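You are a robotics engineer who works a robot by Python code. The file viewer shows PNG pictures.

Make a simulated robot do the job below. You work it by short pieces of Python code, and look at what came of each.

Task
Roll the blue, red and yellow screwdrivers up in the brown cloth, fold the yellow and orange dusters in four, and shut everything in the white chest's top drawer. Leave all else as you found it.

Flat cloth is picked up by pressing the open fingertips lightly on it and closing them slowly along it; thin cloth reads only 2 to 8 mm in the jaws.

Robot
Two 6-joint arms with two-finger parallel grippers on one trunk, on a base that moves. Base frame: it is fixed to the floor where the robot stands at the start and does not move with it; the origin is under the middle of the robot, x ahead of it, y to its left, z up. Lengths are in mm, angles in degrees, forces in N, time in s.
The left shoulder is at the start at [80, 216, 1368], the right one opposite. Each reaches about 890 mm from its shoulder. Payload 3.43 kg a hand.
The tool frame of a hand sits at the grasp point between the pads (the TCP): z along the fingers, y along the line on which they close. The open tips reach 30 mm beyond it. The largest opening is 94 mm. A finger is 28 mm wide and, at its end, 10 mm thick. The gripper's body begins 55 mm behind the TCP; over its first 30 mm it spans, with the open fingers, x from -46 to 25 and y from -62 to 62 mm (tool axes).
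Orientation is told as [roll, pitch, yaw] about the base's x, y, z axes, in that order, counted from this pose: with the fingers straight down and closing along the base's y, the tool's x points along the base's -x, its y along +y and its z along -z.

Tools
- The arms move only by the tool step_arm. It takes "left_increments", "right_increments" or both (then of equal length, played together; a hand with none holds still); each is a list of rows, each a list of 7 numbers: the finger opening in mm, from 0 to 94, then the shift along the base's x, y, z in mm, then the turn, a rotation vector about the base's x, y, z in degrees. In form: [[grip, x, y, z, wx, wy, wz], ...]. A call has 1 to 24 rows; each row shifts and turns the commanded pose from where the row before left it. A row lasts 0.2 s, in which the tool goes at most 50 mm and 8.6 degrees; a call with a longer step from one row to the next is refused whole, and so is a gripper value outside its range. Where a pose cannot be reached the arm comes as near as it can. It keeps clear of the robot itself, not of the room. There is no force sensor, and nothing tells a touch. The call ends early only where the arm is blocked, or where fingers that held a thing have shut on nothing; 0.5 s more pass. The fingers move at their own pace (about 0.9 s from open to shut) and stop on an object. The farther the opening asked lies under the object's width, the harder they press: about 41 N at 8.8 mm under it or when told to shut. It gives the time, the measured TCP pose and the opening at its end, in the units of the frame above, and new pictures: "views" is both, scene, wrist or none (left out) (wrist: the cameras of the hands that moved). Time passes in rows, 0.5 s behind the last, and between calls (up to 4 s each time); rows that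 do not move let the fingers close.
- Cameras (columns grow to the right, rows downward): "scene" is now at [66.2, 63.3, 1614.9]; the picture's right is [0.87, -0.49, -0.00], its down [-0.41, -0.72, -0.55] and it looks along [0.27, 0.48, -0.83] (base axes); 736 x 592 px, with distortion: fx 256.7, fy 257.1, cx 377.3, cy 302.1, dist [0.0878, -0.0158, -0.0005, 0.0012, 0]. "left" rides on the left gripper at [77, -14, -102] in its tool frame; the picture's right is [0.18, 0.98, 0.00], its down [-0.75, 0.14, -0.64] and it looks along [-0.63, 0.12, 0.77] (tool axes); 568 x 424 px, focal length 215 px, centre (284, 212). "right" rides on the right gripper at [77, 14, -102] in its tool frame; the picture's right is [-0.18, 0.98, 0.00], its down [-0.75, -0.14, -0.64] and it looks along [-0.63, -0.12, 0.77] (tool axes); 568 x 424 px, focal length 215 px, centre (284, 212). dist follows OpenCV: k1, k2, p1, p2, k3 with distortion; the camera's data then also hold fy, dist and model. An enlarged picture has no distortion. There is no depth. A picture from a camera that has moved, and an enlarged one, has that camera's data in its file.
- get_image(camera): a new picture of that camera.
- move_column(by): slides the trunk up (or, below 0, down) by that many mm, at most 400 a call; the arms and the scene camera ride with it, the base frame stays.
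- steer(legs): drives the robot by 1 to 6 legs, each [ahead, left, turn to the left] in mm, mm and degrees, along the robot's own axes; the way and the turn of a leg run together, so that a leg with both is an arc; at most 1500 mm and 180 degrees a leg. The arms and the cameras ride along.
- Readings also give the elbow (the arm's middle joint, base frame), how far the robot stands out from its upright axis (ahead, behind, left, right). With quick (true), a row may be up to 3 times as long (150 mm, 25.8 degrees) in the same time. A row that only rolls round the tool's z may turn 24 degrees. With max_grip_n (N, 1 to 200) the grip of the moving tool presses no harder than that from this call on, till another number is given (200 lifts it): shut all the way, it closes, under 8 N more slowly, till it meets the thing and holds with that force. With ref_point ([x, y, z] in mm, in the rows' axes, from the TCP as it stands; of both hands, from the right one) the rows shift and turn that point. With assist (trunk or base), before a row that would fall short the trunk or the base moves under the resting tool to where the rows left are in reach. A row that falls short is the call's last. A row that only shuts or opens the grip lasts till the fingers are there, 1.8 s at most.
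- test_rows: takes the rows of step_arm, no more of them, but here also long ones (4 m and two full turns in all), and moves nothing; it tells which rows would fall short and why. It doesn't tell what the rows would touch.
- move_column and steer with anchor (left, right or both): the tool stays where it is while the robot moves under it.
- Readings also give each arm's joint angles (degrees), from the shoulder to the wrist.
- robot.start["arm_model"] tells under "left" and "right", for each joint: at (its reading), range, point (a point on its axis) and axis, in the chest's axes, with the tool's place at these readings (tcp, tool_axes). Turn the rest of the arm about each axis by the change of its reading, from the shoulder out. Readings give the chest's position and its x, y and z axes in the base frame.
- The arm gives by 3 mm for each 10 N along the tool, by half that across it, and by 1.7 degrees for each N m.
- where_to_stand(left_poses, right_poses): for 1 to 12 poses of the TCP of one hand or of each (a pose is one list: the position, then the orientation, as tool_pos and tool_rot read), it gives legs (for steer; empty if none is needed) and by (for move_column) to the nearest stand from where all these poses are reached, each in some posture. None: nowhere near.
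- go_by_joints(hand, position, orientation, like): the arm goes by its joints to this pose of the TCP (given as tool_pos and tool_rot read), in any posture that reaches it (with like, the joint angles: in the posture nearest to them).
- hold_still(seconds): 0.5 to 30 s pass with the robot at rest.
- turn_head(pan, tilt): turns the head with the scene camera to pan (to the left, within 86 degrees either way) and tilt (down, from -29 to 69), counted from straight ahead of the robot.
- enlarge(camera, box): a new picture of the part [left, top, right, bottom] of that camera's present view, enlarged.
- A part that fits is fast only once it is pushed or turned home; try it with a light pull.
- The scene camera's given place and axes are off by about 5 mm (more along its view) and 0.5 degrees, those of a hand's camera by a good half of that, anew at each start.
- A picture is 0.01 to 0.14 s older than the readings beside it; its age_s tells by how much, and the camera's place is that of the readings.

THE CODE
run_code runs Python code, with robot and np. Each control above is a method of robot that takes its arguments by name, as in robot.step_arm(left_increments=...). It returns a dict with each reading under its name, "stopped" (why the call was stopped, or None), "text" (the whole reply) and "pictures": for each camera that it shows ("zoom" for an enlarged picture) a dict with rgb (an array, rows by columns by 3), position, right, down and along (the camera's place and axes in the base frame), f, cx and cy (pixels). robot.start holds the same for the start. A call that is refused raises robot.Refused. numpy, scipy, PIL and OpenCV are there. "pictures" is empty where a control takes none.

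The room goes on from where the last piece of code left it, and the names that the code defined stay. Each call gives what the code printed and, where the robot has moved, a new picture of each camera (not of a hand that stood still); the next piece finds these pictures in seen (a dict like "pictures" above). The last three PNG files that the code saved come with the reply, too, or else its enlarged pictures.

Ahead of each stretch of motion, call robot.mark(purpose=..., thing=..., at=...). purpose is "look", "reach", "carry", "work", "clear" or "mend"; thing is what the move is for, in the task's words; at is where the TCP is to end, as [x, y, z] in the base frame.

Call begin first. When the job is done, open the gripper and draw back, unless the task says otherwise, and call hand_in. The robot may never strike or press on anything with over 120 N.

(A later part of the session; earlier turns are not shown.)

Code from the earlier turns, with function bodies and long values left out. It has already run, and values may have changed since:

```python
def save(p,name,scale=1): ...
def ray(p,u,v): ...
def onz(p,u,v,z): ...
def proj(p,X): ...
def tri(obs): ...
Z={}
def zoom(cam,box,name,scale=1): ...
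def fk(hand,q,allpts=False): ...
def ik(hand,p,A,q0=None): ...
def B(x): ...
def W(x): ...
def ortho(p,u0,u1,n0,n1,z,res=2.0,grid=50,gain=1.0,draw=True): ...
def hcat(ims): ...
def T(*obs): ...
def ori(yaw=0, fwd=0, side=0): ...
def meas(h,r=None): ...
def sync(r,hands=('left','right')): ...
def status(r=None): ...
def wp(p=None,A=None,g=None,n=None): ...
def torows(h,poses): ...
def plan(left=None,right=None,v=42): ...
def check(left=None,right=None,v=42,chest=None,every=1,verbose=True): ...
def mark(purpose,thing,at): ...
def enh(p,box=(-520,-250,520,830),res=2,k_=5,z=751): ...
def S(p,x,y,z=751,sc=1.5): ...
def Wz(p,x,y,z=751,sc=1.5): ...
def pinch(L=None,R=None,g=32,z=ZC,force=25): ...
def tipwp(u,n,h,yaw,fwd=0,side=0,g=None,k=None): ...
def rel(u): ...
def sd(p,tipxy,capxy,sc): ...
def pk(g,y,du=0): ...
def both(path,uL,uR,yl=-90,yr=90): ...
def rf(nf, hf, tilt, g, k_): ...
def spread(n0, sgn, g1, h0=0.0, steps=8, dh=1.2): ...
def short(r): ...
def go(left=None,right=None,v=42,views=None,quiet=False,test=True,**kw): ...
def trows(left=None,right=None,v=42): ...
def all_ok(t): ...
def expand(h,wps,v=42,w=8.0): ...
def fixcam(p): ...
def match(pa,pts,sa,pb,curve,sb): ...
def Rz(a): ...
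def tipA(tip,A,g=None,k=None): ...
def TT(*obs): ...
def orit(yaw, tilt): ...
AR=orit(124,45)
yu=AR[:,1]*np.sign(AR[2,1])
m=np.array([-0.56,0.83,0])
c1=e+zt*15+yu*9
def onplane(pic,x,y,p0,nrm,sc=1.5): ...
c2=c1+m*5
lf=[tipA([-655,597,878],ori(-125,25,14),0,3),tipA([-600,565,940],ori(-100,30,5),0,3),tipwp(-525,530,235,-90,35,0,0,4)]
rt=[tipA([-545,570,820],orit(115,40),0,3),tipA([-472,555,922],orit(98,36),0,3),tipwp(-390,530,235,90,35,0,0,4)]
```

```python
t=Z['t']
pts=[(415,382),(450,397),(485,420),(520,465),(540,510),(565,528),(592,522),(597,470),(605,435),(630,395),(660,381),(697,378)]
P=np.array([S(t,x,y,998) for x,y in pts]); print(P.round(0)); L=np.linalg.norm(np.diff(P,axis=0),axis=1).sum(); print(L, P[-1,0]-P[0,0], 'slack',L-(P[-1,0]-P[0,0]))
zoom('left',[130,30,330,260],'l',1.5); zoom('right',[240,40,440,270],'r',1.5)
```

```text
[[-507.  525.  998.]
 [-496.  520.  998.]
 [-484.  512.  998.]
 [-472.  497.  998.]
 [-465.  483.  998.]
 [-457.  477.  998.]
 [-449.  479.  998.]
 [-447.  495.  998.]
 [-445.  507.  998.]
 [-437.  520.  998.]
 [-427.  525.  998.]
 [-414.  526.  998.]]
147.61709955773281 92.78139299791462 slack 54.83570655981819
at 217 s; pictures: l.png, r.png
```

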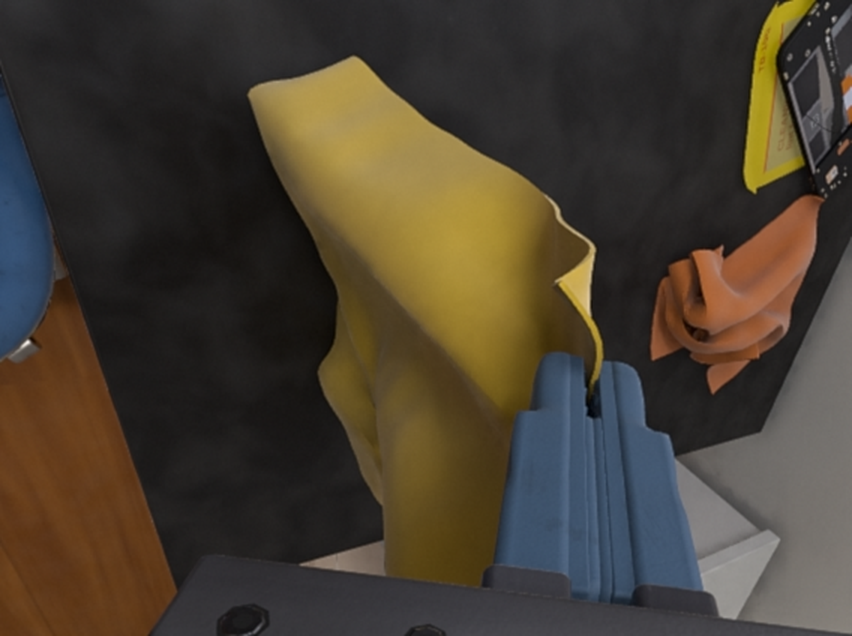

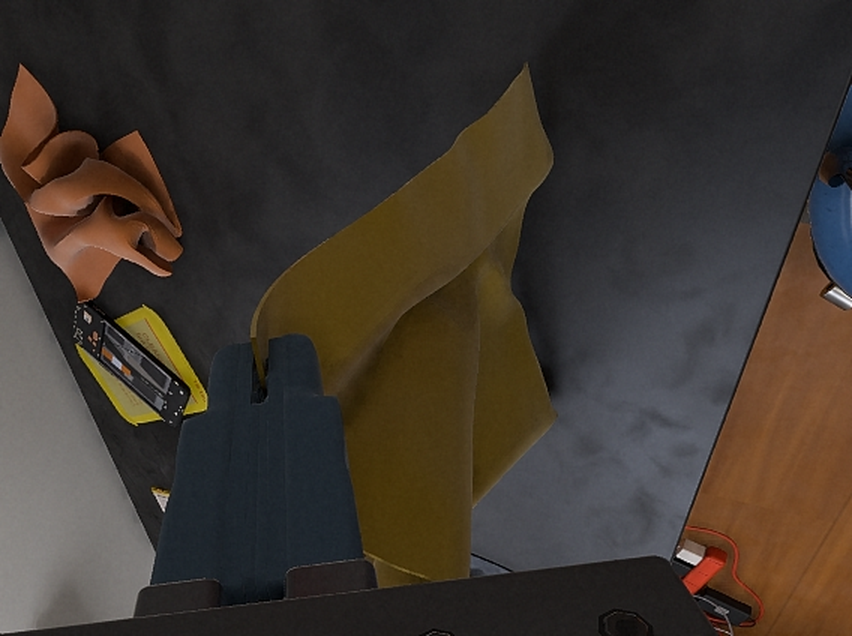

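```python
l,r_=Z['l'],Z['r']
print('B',TT((l,250,95),(r_,556,418)))
print('C?',TT((l,320,372),(r_,552,165)), TT((l,383,505),(r_,526,63)))
print('A',TT((l,556,283),(l,556,283)) if False else '')
for nm,pic,x,y in [('B l',l,250,95),('B r',r_,556,418),('C r',r_,526,63),('l2',l,355,57)]:
    print(nm,[Wz(pic,x,y,z).round(0) for z in (752,770,790)])
```

```text
B (array([-548.7,  508.5,  763. ]), [2.3, 2.3])
C? (array([-408.7,  529. ,  751.9]), [2.2, 2.2]) (array([-355.6,  532.2,  820. ]), [9.5, 9.5])
A 
B l [array([-547.,  513.,  752.]), array([-550.,  509.,  770.]), array([-553.,  505.,  790.])]
B r [array([-556.,  508.,  752.]), array([-543.,  505.,  770.]), array([-529.,  501.,  790.])]
C r [array([-365.,  543.,  752.]), array([-362.,  537.,  770.]), array([-359.,  531.,  790.])]
l2 [array([-566.,  560.,  752.]), array([-568.,  554.,  770.]), array([-570.,  547.,  790.])]
at 217 s; pictures: none, as the robot has not moved
```

```python
lf=[tipwp(-552,530,255,-90,38,0,0,3)]; rt=[tipwp(-370,530,255,90,38,0,0,3)]
mark('work','yellow duster',rt[-1]['p'])
r=go(lf,rt)
zoom('scene',[315,320,425,420],'t',1.5)
zoom('left',[130,30,330,260],'l',1.5); zoom('right',[240,40,440,270],'r',1.5)
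```

```text
t 218.3 stopped None chest [-444.  168. 1492.]
  left [-551.7  511.2 1029.8] err [ 0.3 -0.3  1.2] [ 0.1  0.1 -0.2] gap 1.9 q [-38.4, -29.1, 0.0, 131.8, -23.6, -72.7, -50.8]
  right [-370.4  512.  1030. ] err [-0.4  0.5  1.4] [0.1 0.1 0.3] gap 1.9 q [-45.8, -25.1, 0.0, 129.6, -26.8, -77.1, -44.8]
at 219 s; pictures: scene, right, left, t.png, l.png, r.png
```

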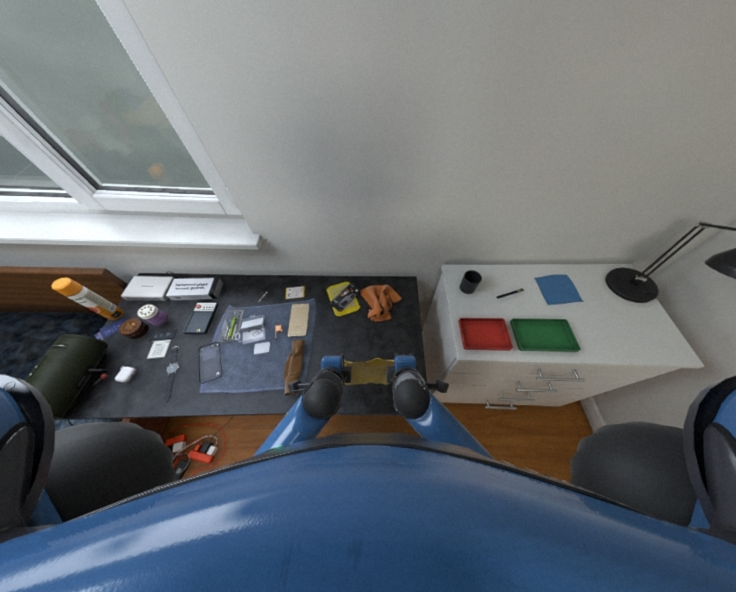

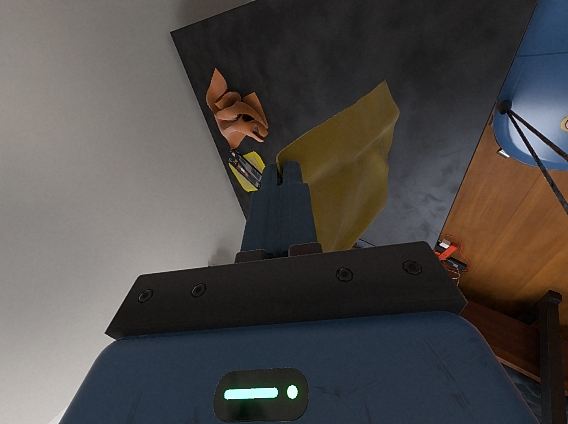

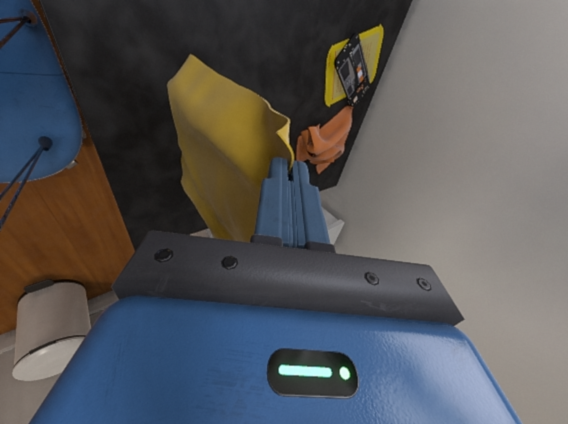

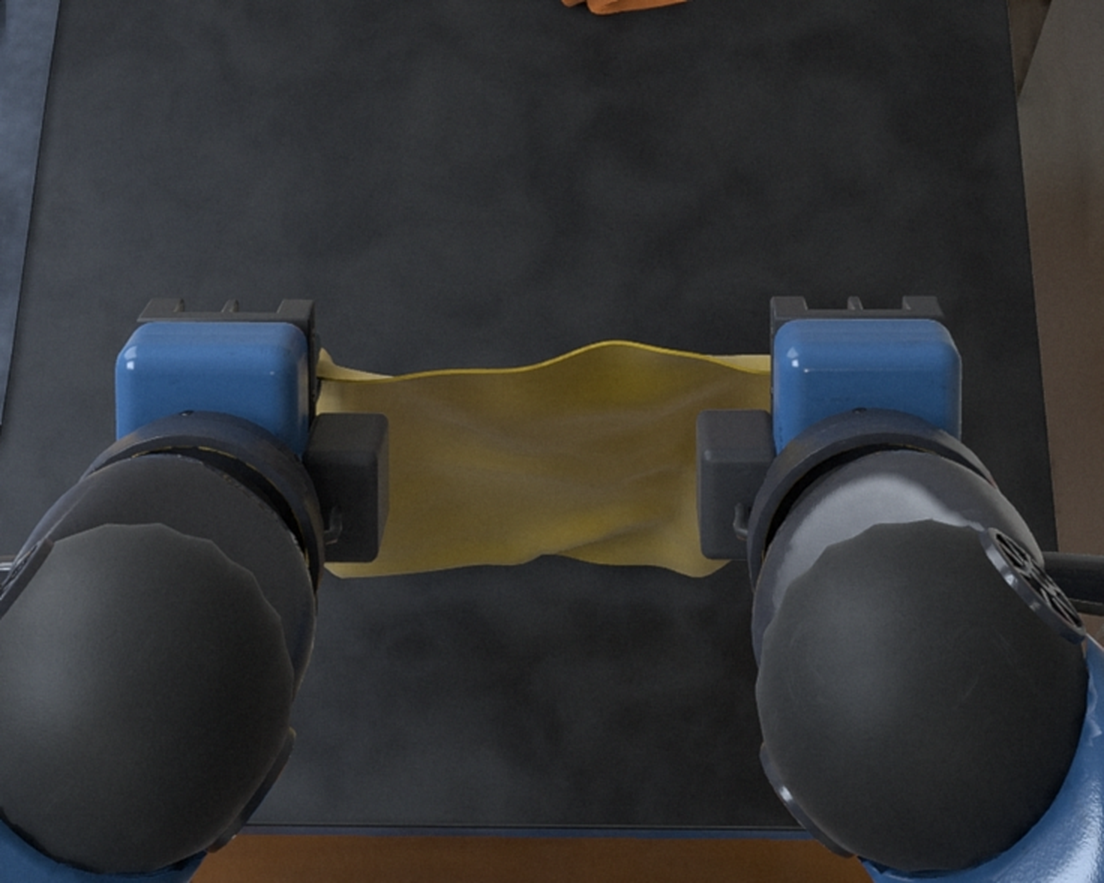

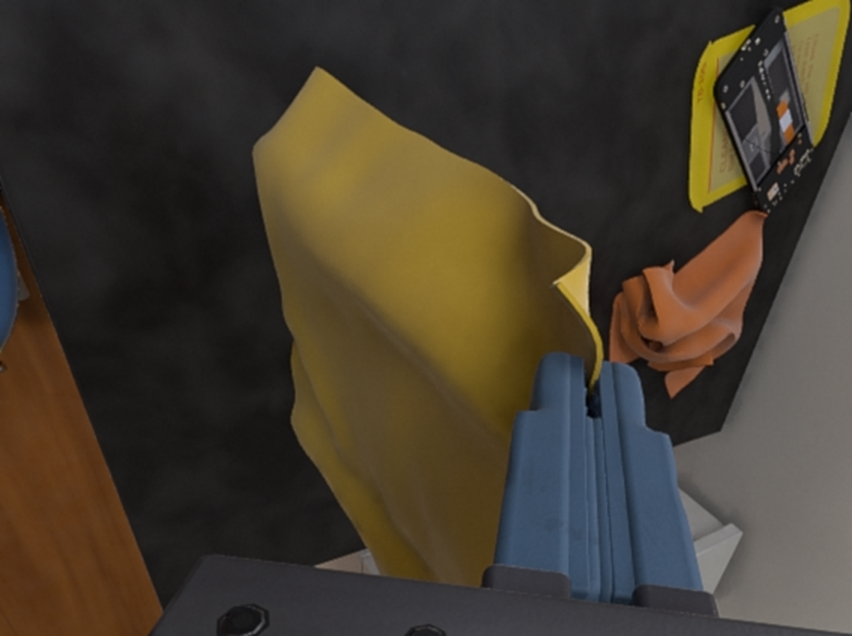

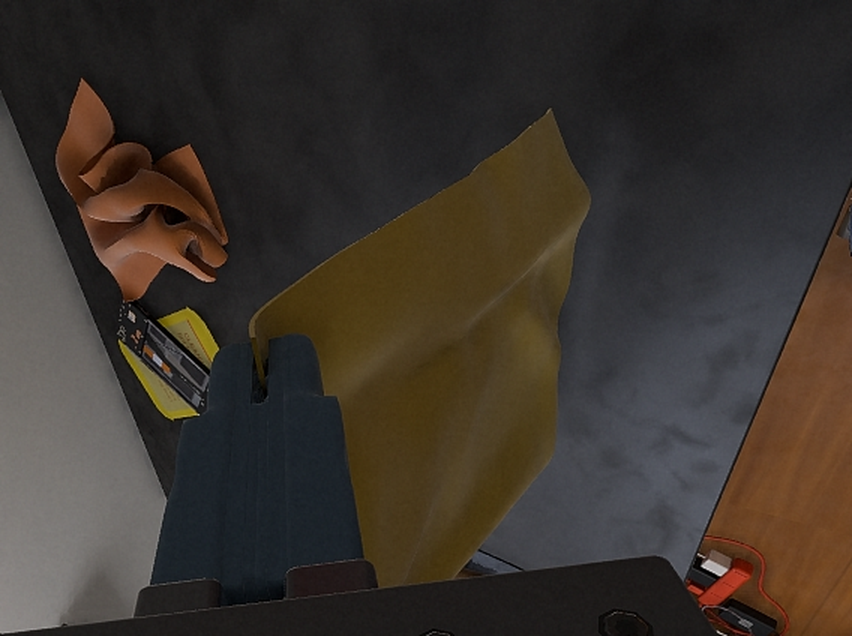

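```python
mark('work','yellow duster',[-260,425,1030])
r=robot.steer(legs=[[-95,-112,0]]); sync(r); status(); print(r['text'][:1500])
zoom('scene',[300,290,440,400],'t',1.5)
```

```text
t 221.4 stopped None chest [-330.   73. 1492.]
  left [-439.1  416.1 1030.7] err [0. 0. 0.] [0. 0. 0.] gap 1.9 q [-38.3, -29.0, 0.0, 131.9, -23.6, -72.7, -51.0]
  right [-257.7  416.9 1029.9] err [0. 0. 0.] [0. 0. 0.] gap 1.9 q [-45.8, -25.1, 0.0, 129.5, -26.8, -77.1, -44.8]
t: 221.4
left_tool_pos: [-156.0, 584.5, 1030.7]
left_tool_rot: [38.1, 0.2, -31.6]
left_finger_gap: 1.9
left_joint angles: [-38.3, -29.0, 0.0, 131.9, -23.6, -72.7, -51.0]
left_elbow: [-519.9, 367.0, 1157.0]
right_tool_pos: [-1.1, 490.1, 1029.9]
right_tool_rot: [-38.1, -0.2, 148.8]
right_finger_gap: 1.9
right_joint angles: [-45.8, -25.1, 0.0, 129.5, -26.8, -77.1, -44.8]
right_elbow: [12.0, 76.0, 1148.0]
trunk travel left (down, up): [-823.0, 17.0]
robot x, y, heading: [-246.6, 233.1, 58.7]
stands out: [370.0, 410.0, 380.0, 380.0]
chest position: [-242.7, 234.9, 1491.9]
chest axes: [[0.5209, 0.8536, 0.0009], [-0.8536, 0.5209, 0.0012], [0.0006, -0.0014, 1.0]]
head pan, tilt: [0.1, 57.9]
at 222 s; pictures: scene, right, left, t.png
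```

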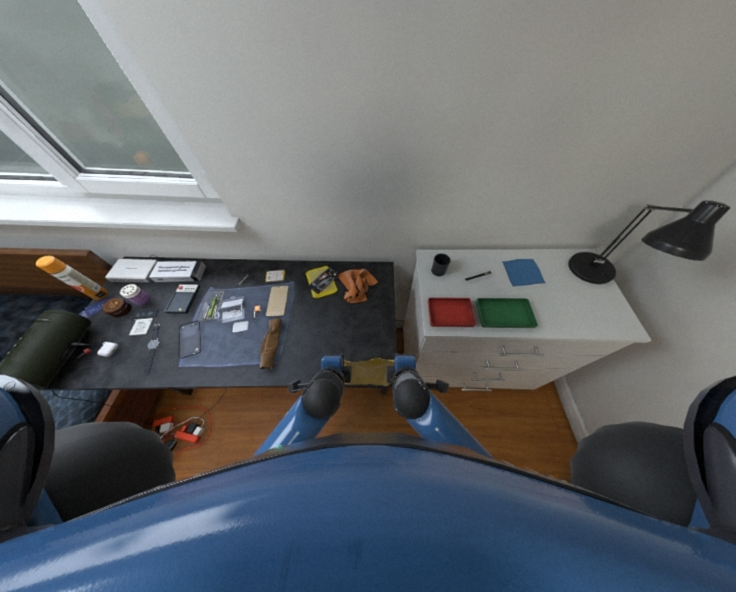

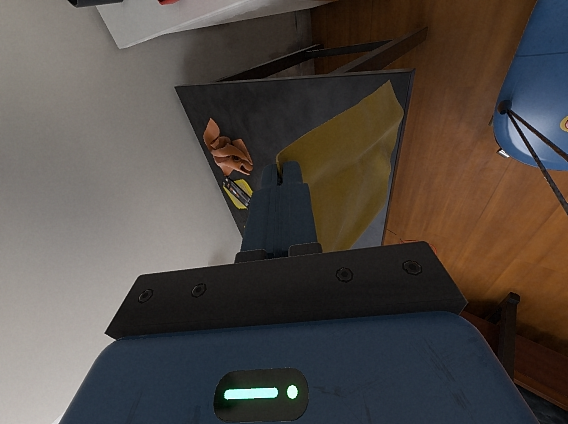

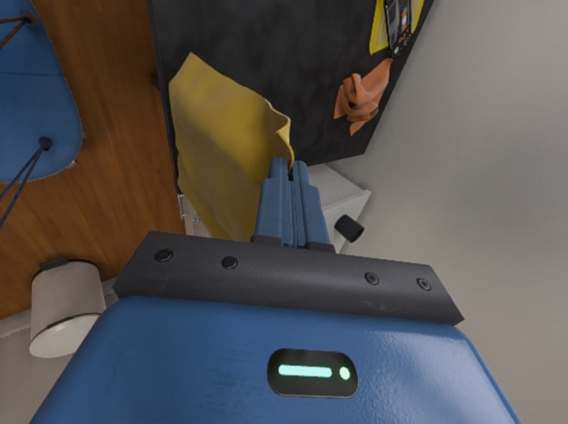

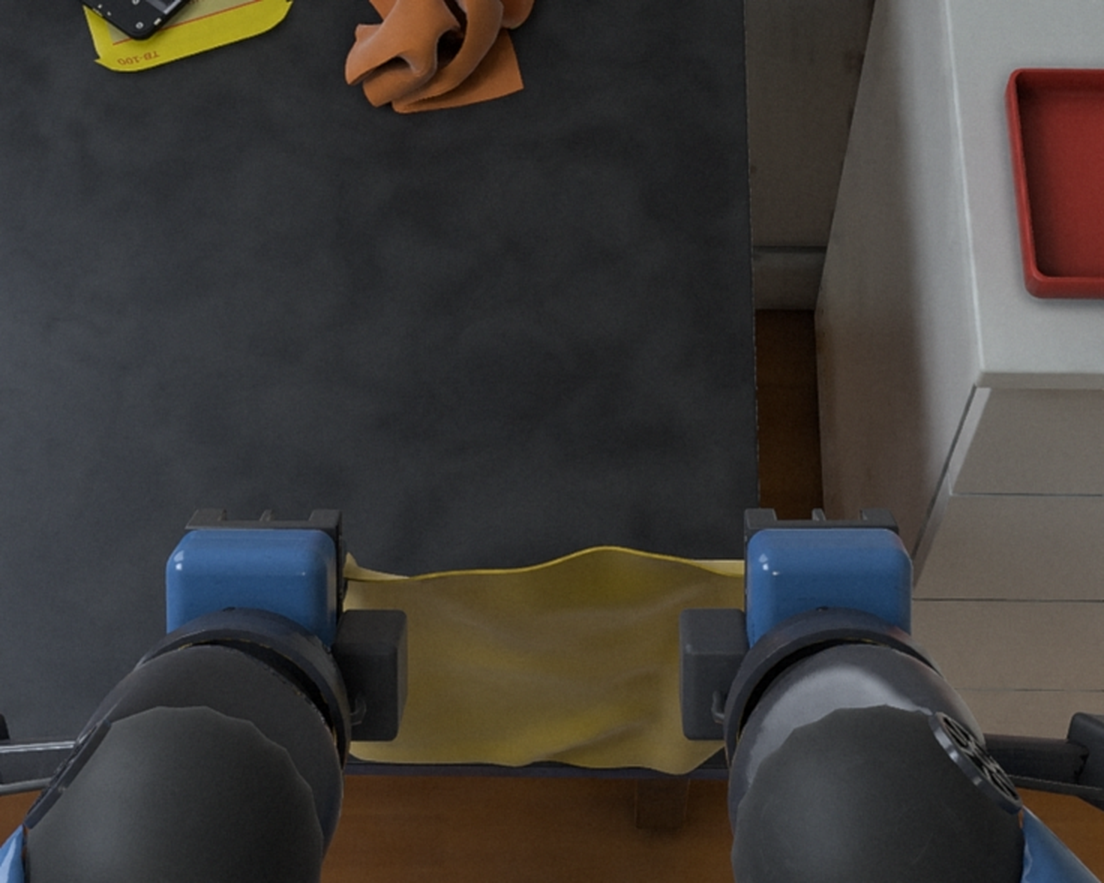

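```python
t=Z['t']; pr=seen['right']; pl=seen['left']
print('right edge',S(t,745,10,750).round(0),S(t,758,490,750).round(0))
print('front edge',S(t,360,768,750).round(0),S(t,715,772,750).round(0))
print('chest corner',S(t,983,372,850).round(0),S(t,1100,372,850).round(0))
z=zoom('right',[330,30,450,150],'r',1.5)
print('wrist: corner',Wz(pr,414,70,750,1).round(0),'far',Wz(pr,175,86,750,1).round(0),'front',Wz(pr,384,245,750,1).round(0))
```

```text
right edge [-251.  863.  750.] [-254.  565.  750.]
front edge [-447.  424.  750.] [-279.  423.  750.]
chest corner [-152.  585.  850.] [-97. 585. 850.]
wrist: corner [-249.  421.  750.] far [-246. 1031.  750.] front [-587.  419.  750.]
at 225 s; pictures: r.png
```

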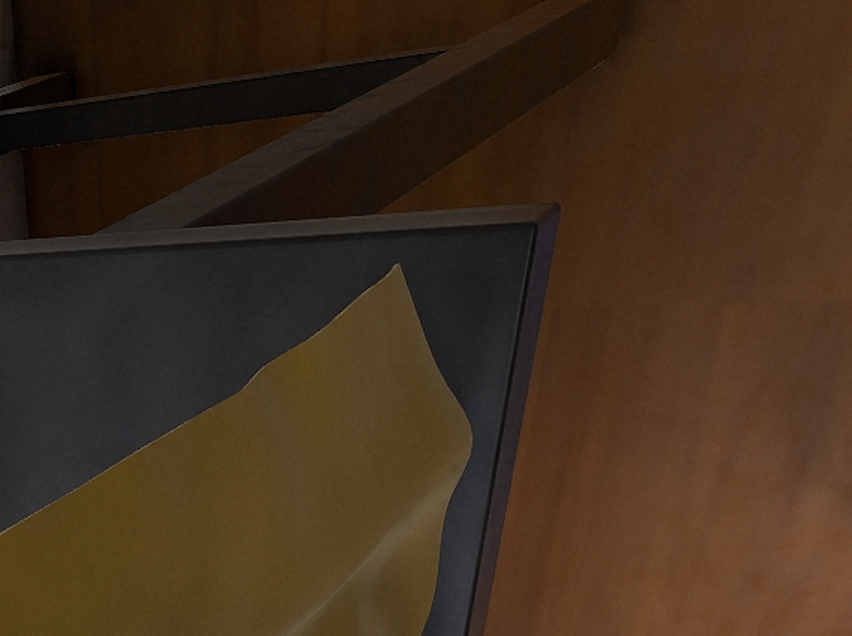

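```python
z=Z['r']; print('corner top',Wz(z,537,222,750).round(1),Wz(z,0,254,750).round(1),Wz(z,468,630,750).round(1), 'bottom', Wz(z,558,205,730).round(1))
uL,uR=-433,-248
path=[(402,225,36,0,2),(392,165,30,0,2),(425,110,24,0,2),(490,70,16,0,2),(560,62,10,0,3),(600,62,8,0,2)]
d=both(path,uL,uR); check(**d)
full=path+[(635,50,5,0,2),(590,100,20,0,2),(520,95,38,0,2),(470,50,52,0,2),(452,14,58,0,2)]
check(**both(full,uL,uR))
```

```text
corner top [-250.8  423.9  750. ] [-249.6  577.5  750. ] [-355.9  423.9  750. ] bottom [-251.4  424.2  730. ]
left 13 rows; bad [] min [-46. -32.   0.  62. -26. -72. -74.] max [-15.  15.   0. 130.  -2. -64. -42.] maxstep 9.0
right 13 rows; bad [] min [-50. -30.   0.  61. -28. -76. -71.] max [-18.  16.   0. 128.  -3. -66. -38.] maxstep 9.0
left 24 rows; bad [] min [-49. -32.   0.  42. -90. -72. -76.] max [-14.  26.   0. 130.  -1. -34.  31.] maxstep 31.0
right 24 rows; bad [] min [-53. -30.   0.  41. -86. -76. -73.] max [-16.  27.   0. 128.  -2. -38.  30.] maxstep 28.0
at 225 s; pictures: none, as the robot has not moved
```

```python
uL,uR=-429,-244
path=[(402,228,36,0,1),(394,170,31,0,2),(425,115,25,0,2),(490,72,17,0,2),(555,60,12,0,3),(600,60,10,0,3)]
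d=both(path,uL,uR); mark('work','yellow duster',d['right'][-1]['p'])
r=go(**d)
zoom('scene',[310,300,430,400],'t',1.5)
```

```text
t 228.3 stopped None chest [-332.   75. 1492.]
  left [-430.4  595.6  838.7] err [-1.4  0.8 -0.8] [ 0.2  0.  -0. ] gap 1.9 q [-16.3, 13.6, 0.0, 63.4, -3.0, -67.2, -73.0]
  right [-245.8  594.8  839.1] err [-1.8  0.  -0.4] [-0.2  0.1 -0.2] gap 1.9 q [-17.5, 14.0, 0.0, 62.9, -3.1, -67.6, -71.1]
at 228 s; pictures: scene, right, left, t.png
```

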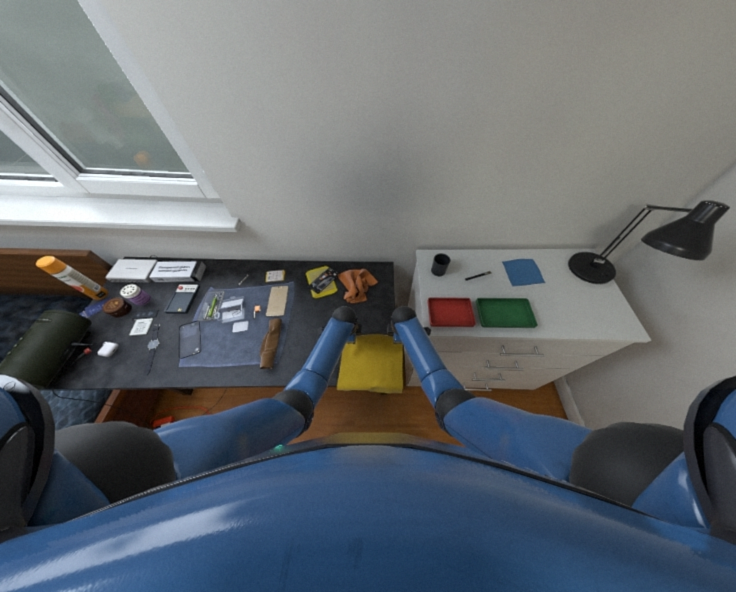

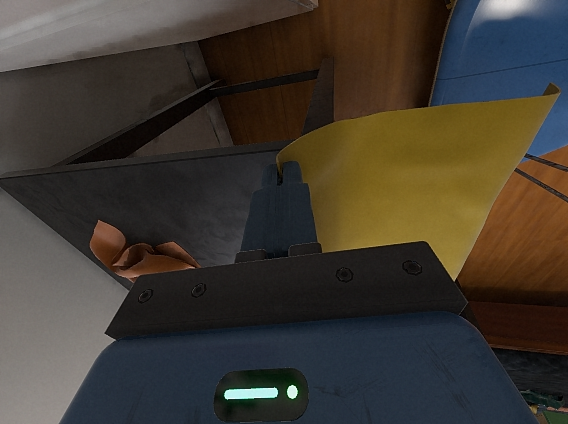

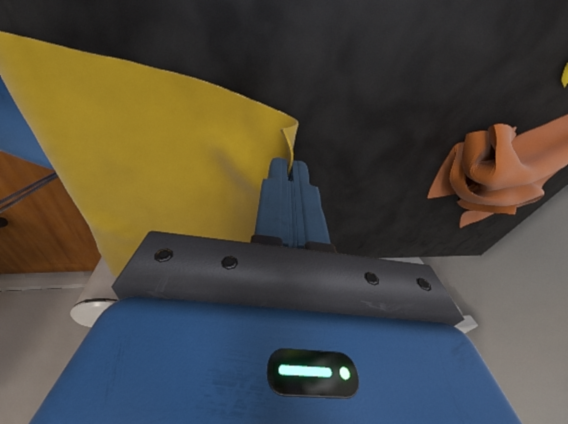

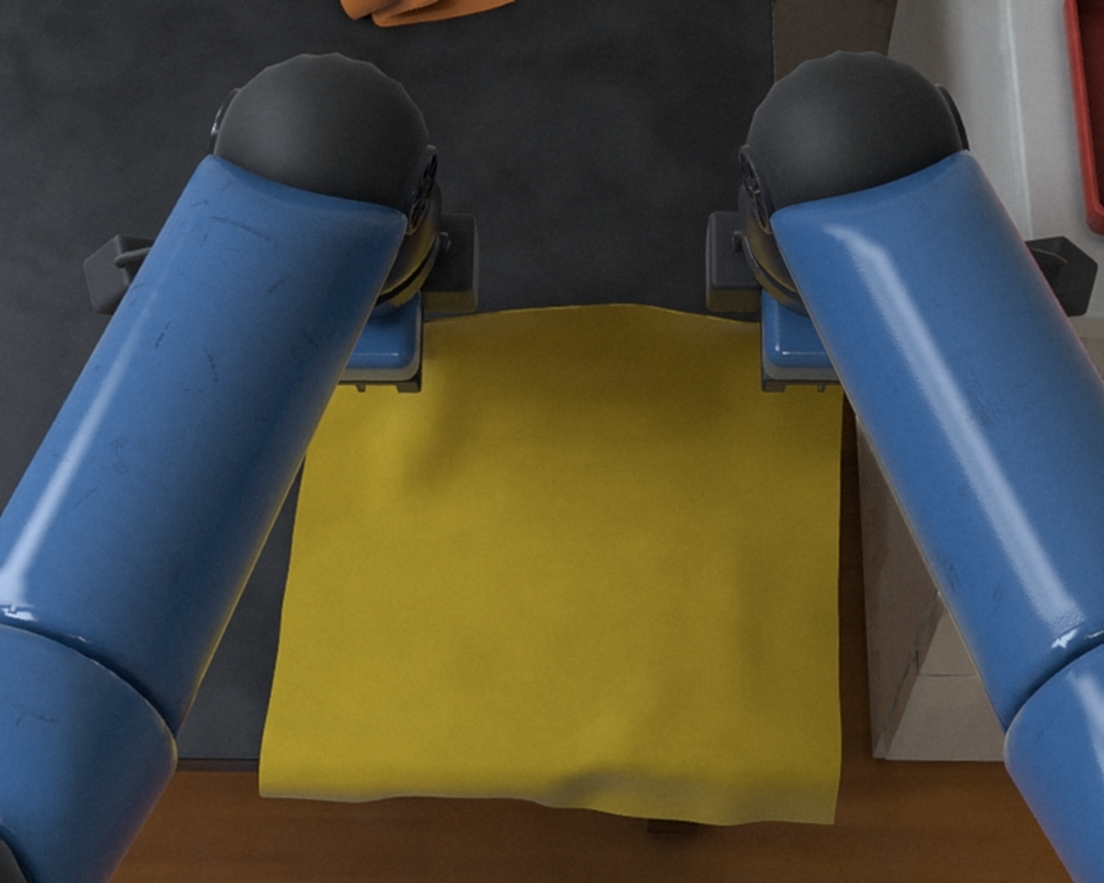

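```python
t=Z['t']; pr=seen['right']; pl=seen['left']
print('C',T((t,835/1.5,823/1.5),(pr,549,84)))
for x,y in [(260,795),(262,762),(835,823),(840,765),(840,450),(303,465),(600,305)]: print((x,y),S(t,x,y,750).round(0),S(t,x,y,730).round(0))
print(Wz(pr,432,107,752,1).round(0),Wz(pr,550,95,750,1).round(0))
```

```text
C (array([-237.9,  405.9,  720. ]), [1.8, 1.8])
(260, 795) [-478.  412.  750.] [-481.  417.  730.]
(262, 762) [-479.  426.  750.] [-482.  431.  730.]
(835, 823) [-238.  402.  750.] [-236.  406.  730.]
(840, 765) [-235.  425.  750.] [-233.  430.  730.]
(840, 450) [-228.  566.  750.] [-226.  573.  730.]
(303, 465) [-472.  557.  750.] [-474.  565.  730.]
(600, 305) [-338.  637.  750.] [-338.  646.  730.]
[-231.  494.  752.] [-234.  423.  750.]
at 228 s; pictures: none, as the robot has not moved
```

```python
def two(pathL,pathR,uL,uR):
    return dict(left=[tipwp(uL,n_,h_,-90,f_,g=g_,k=k_) for n_,h_,f_,g_,k_ in pathL],right=[tipwp(uR,n_,h_,90,f_,g=g_,k=k_) for n_,h_,f_,g_,k_ in pathR])
uL,uR=-428,-243
pL=[(632,58,8,0,2),(634,60,8,0,1),(600,82,12,0,2),(552,88,24,0,2),(512,72,38,0,2)]
pR=[(644,58,8,0,2),(646,60,8,0,1),(605,90,12,0,2),(552,98,24,0,2),(506,80,38,0,2)]
d=two(pL,pR,uL,uR); check(**d)
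mark('work','yellow duster',d['right'][-1]['p'])
r=go(**d)
zoom('scene',[310,300,430,400],'t',1.5)
```

```text
left 9 rows; bad [] min [-29. -14.   0.  51. -26. -70. -74.] max [-15.  22.   0.  88.  -2. -43. -46.] maxstep 12.0
right 9 rows; bad [] min [-31. -15.   0.  47. -27. -72. -74.] max [-15.  25.   0.  90.  -2. -45. -44.] maxstep 14.0
t 230.8 stopped None chest [-331.   74. 1492.]
  left [-429.4  494.1  844.9] err [-1.4  0.6 -0.7] [-0.2 -0.   0.1] gap 1.9 q [-29.0, -13.6, 0.0, 87.4, -25.9, -42.6, -46.8]
  right [-244.9  487.2  853.1] err [-1.9 -0.3 -0.5] [-0.2 -0.1  0.2] gap 1.9 q [-31.7, -14.4, 0.0, 89.7, -27.1, -45.3, -44.2]
at 231 s; pictures: scene, right, left, t.png
```

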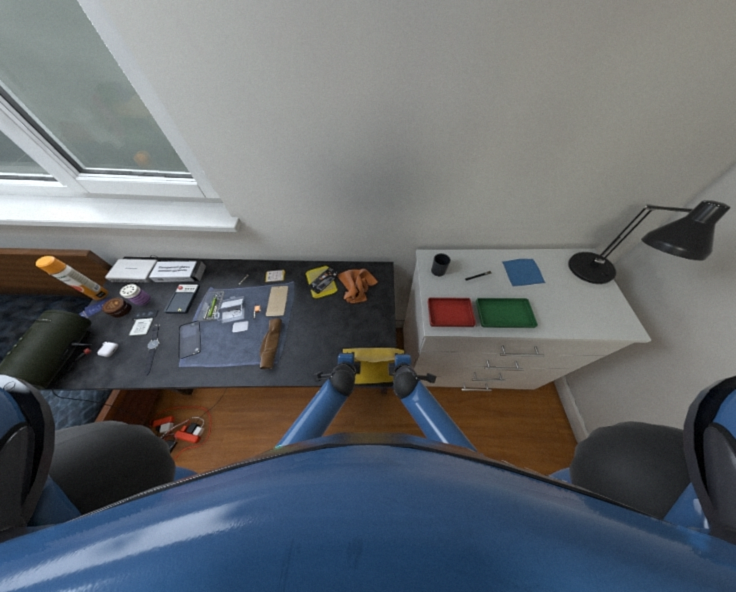

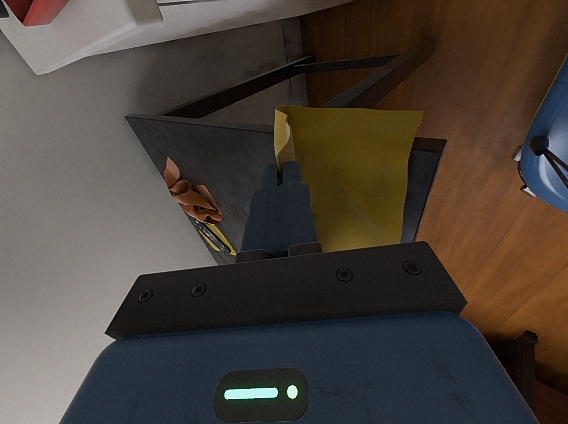

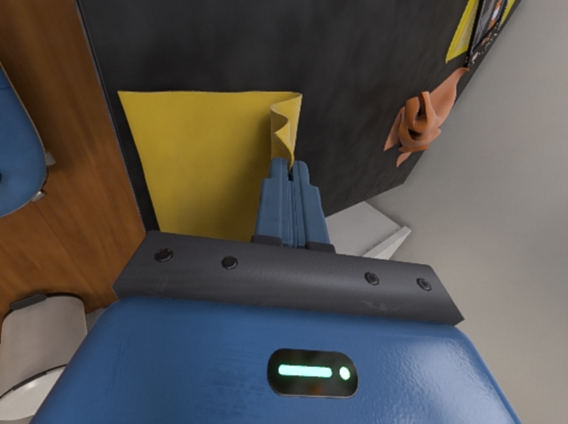

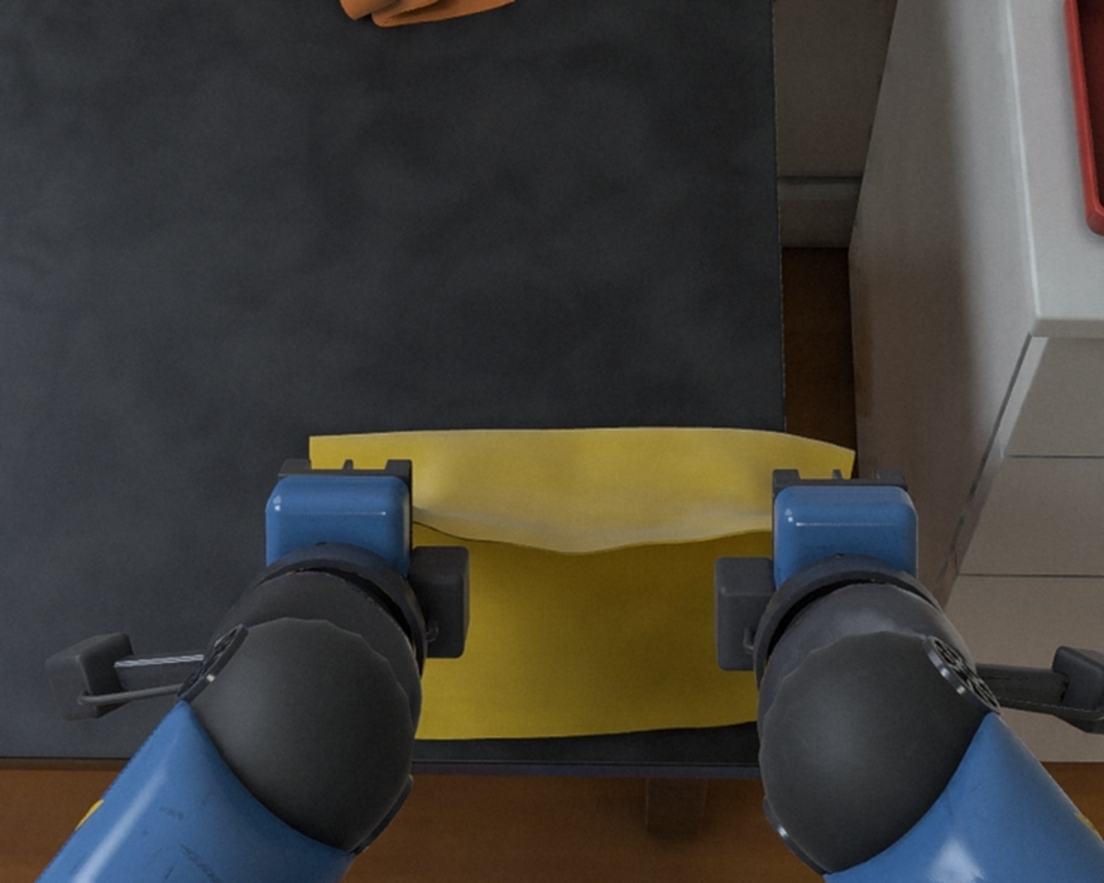

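```python
t=Z['t']; pr=seen['right']; pl=seen['left']
l=zoom('left',[100,60,340,240],'l',1.5); r_=zoom('right',[240,80,480,260],'r',1.5)
print('B',Wz(pl,118,91,752,1).round(0),'left fold',Wz(pl,275,92,752,1).round(0),'edge',Wz(pl,160,228,752,1).round(0))
print('C',Wz(pr,423,110,750,1).round(0),'right fold',Wz(pr,290,106,750,1).round(0),'edge',Wz(pr,405,200,752,1).round(0),Wz(pr,402,240,752,1).round(0))
for x,y in [(420,740),(600,735),(755,722)]: print(S(t,x,y,752).round(0))
for x,y in [(310,437),(580,428),(853,451)]: print(S(t,x,y,765).round(0))
```

```text
B [-464.  436.  752.] left fold [-467.  549.  752.] edge [-351.  440.  752.]
C [-224.  441.  750.] right fold [-222.  554.  750.] edge [-299.  440.  752.] [-349.  435.  752.]
[-412.  435.  752.]
[-336.  437.  752.]
[-271.  443.  752.]
[-467.  565.  765.]
[-346.  570.  765.]
[-224.  560.  765.]
at 231 s; pictures: l.png, r.png
```

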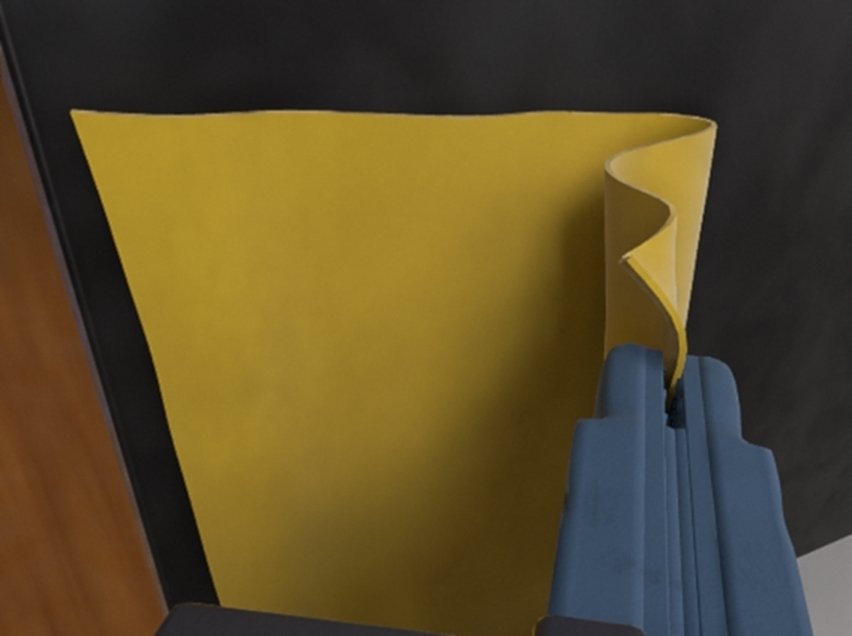

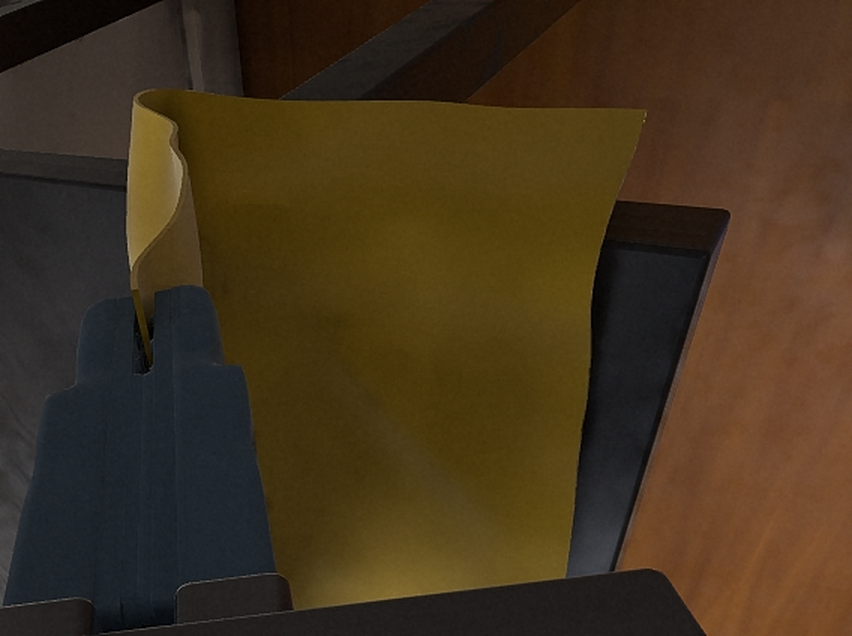

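```python
p,A=meas('left'); print('A',[(A.T@(onplane(l,625,258,p+A[:,0]*xx,A[:,0])-p)).round(0) for xx in (30,35,40)],[(A.T@(onplane(l,671,408,p+A[:,0]*xx,A[:,0])-p)).round(0) for xx in (14,)])
p,A=meas('right'); print('D',[(A.T@(onplane(r_,134,275,p+A[:,0]*xx,A[:,0])-p)).round(0) for xx in (18,20,24)],[(A.T@(onplane(r_,151,362,p+A[:,0]*xx,A[:,0])-p)).round(0) for xx in (14,)])
pL=[(480,45,48,0,2),(463,22,55,0,2),(459,13,57,0,1)]
pR=[(481,48,48,0,2),(466,22,55,0,2),(462,13,57,0,1)]
d=two(pL,pR,uL,uR); check(**d)
mark('work','yellow duster',d['right'][-1]['p'])
r=go(**d)
zoom('scene',[320,330,420,410],'t',1.5)
```

```text
A [array([ 30., -10.,  30.]), array([ 35., -10.,  16.]), array([ 40., -11.,   2.])] [array([14.,  1., 10.])]
D [array([18., -0., 24.]), array([20.,  0., 20.]), array([24.,  1., 11.])] [array([14.,  2.,  1.])]
left 5 rows; bad [] min [-48. -17.   0.  62. -88. -38. -32.] max [-33. -14.   0.  84. -39. -34.  28.] maxstep 20.0
right 5 rows; bad [] min [-49. -17.   0.  61. -86. -39. -30.] max [-35. -13.   0.  85. -39. -35.  28.] maxstep 19.0
t 232.7 stopped None chest [-331.   74. 1492.]
  left [-429.4  434.   778.5] err [-1.4  0.1 -0.8] [-0.2  0.1  0.1] gap 1.9 q [-47.6, -13.7, 0.0, 61.7, -87.4, -38.1, 27.5]
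  right [-245.   436.2  778.8] err [-2.  -0.6 -0.5] [ 0.  -0.2  0.1] gap 1.9 q [-49.5, -12.6, 0.0, 60.6, -86.2, -39.9, 27.5]
at 233 s; pictures: scene, right, left, t.png
```

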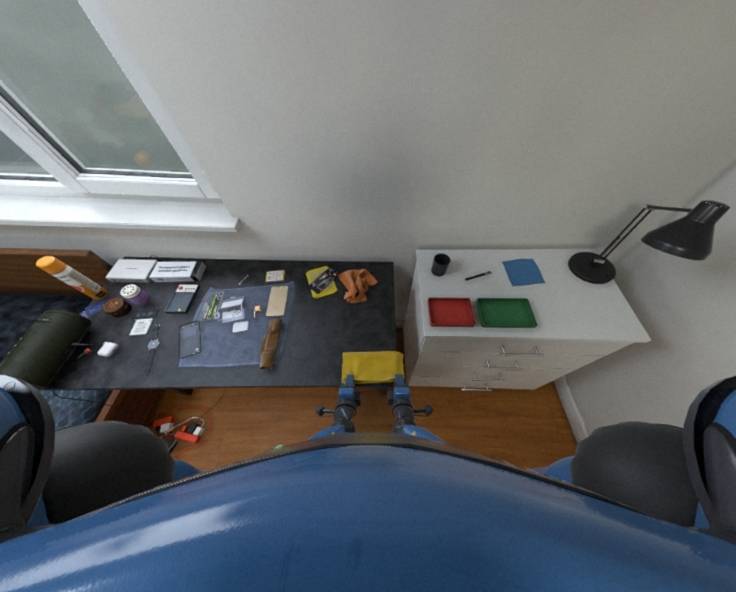

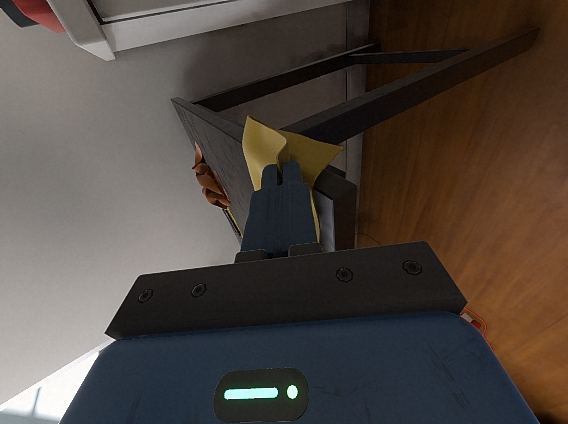

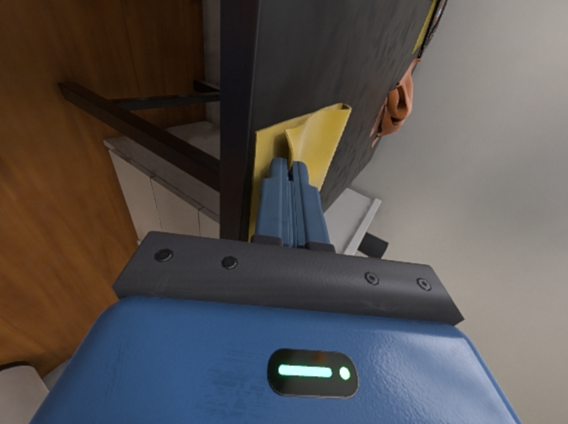

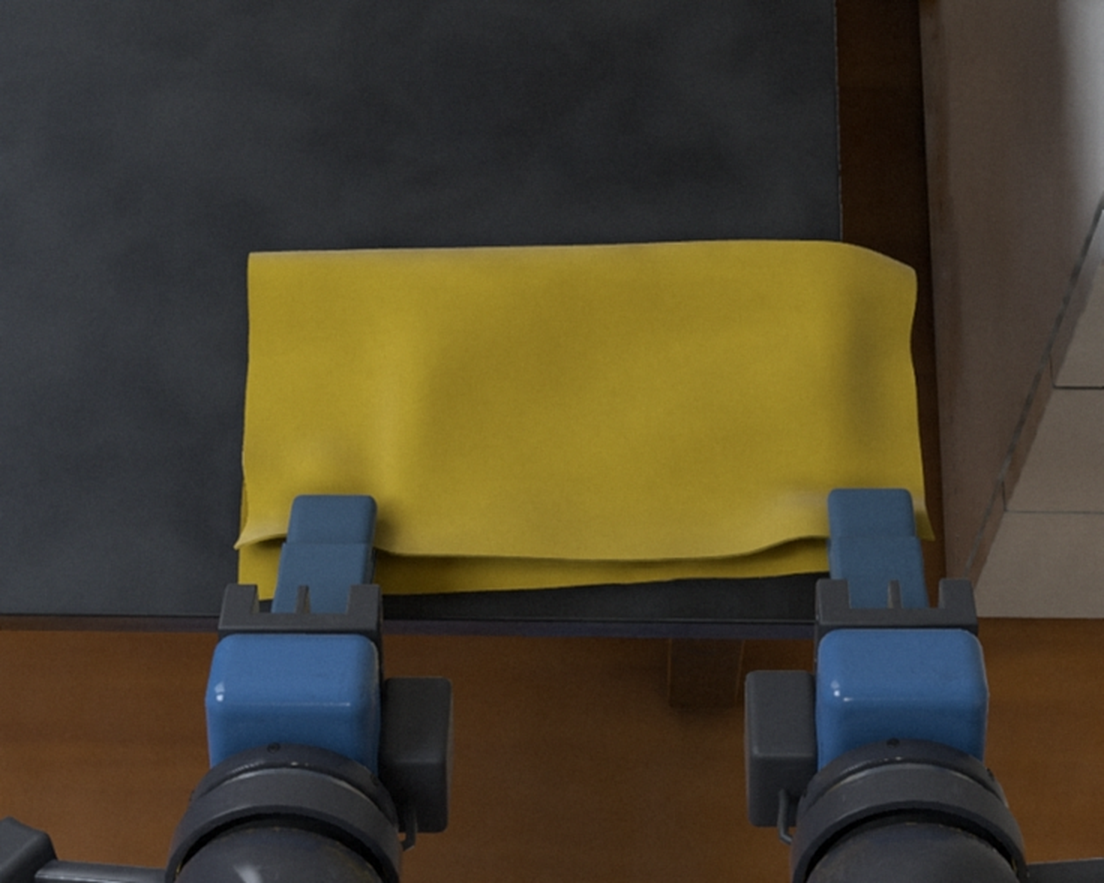

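```python
pL=[(451,13,57,0,1),(451,14,57,14,1),(453,18,57,14,1),(448,19,57,14,1),(430,20,57,14,2),(405,32,55,14,1)]
pR=[(458,13,57,0,1),(458,14,57,14,1),(460,18,57,14,1),(455,19,57,14,1),(436,20,57,14,2),(408,32,55,14,1)]
d=two(pL,pR,uL,uR); check(**d)
mark('clear','yellow duster',d['right'][-1]['p'])
r=go(**d)
zoom('scene',[320,330,420,410],'t',1.5)
```

```text
left 7 rows; bad [] min [-64. -21.   0.  62. -86. -50.  23.] max [-50. -14.   0.  73. -73. -40.  28.] maxstep 9.0
right 7 rows; bad [] min [-64. -20.   0.  61. -86. -51.  23.] max [-49. -13.   0.  73. -72. -40.  28.] maxstep 9.0
TEST left hand would fall short: row 7 (row 7: the arm would meet the robot's body; short by 3.0 mm and 0.0 degrees; no clear posture reaches the last pose from here; it does with the base -71.0 mm ahead and 71.0 to the left; it does with the tool turned by [-13.0, 8.0, 0.0] degrees about the base axes; with assist the robot looks for a place from which the rows are in reach)
right hand would fall short: row 7 (row 7: the arm would meet the robot's body; short by 9.0 mm and 1.0 degrees; no clear posture reaches the last pose from here; it does with the base 71.0 mm ahead and 71.0 to the left; it does with the tool turned by [-12.0, 0.0, -9.0] degrees about the base axes; with assist the robot looks for a place from which the rows are in reach)
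Traceback (most recent call last):
  File "code105", line 5, in <module>
    r=go(**d)
  File "code56", line 12, in go
    print('TEST',t['text']); raise RuntimeError('rows would fall short')
                             ^^^^^^^^^^^^^^^^^^^^^^^^^^^^^^^^^^^^^^^^^^^
RuntimeError: rows would fall short
at 233 s; pictures: scene
```

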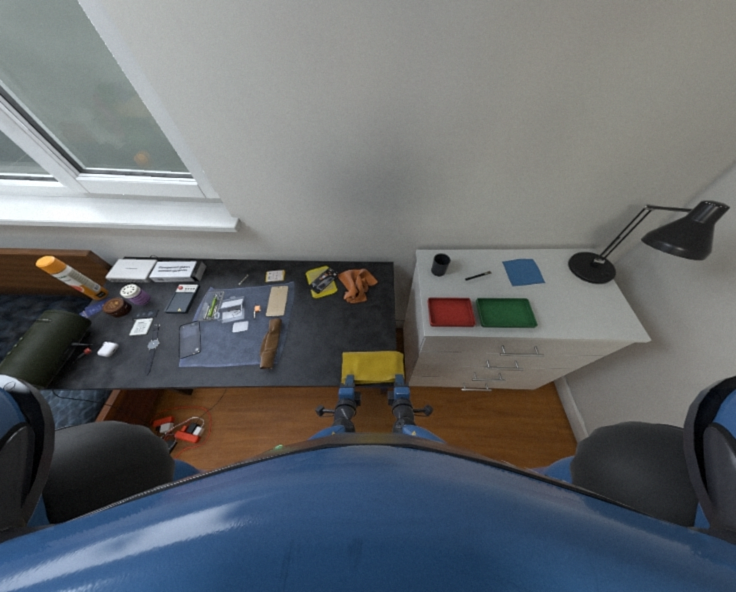

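```python
pL=[(451,13,57,0,1),(451,14,57,14,1),(453,18,57,14,1),(447,19,56,14,1),(428,19,51,14,2),(412,28,43,14,1)]
pR=[(458,13,57,0,1),(458,14,57,14,1),(460,18,57,14,1),(454,19,56,14,1),(433,19,51,14,2),(414,28,43,14,1)]
d=two(pL,pR,uL,uR)
mark('clear','yellow duster',d['right'][-1]['p'])
r=go(**d)
zoom('scene',[320,330,420,410],'t',1.5)
```

```text
t 234.8 stopped None chest [-331.   74. 1492.]
  left [-429.1  391.8  799.1] err [-1.1  0.3 -0.8] [-0.   0.1  0.2] gap 13.9 q [-50.6, -21.9, 0.0, 81.4, -52.0, -42.0, -4.8]
  right [-244.6  393.1  799.7] err [-1.6 -0.4 -0.2] [ 0.1 -0.3  0.2] gap 13.9 q [-52.5, -20.9, 0.0, 80.9, -52.0, -43.7, -3.7]
at 235 s; pictures: scene, right, left, t.png
```

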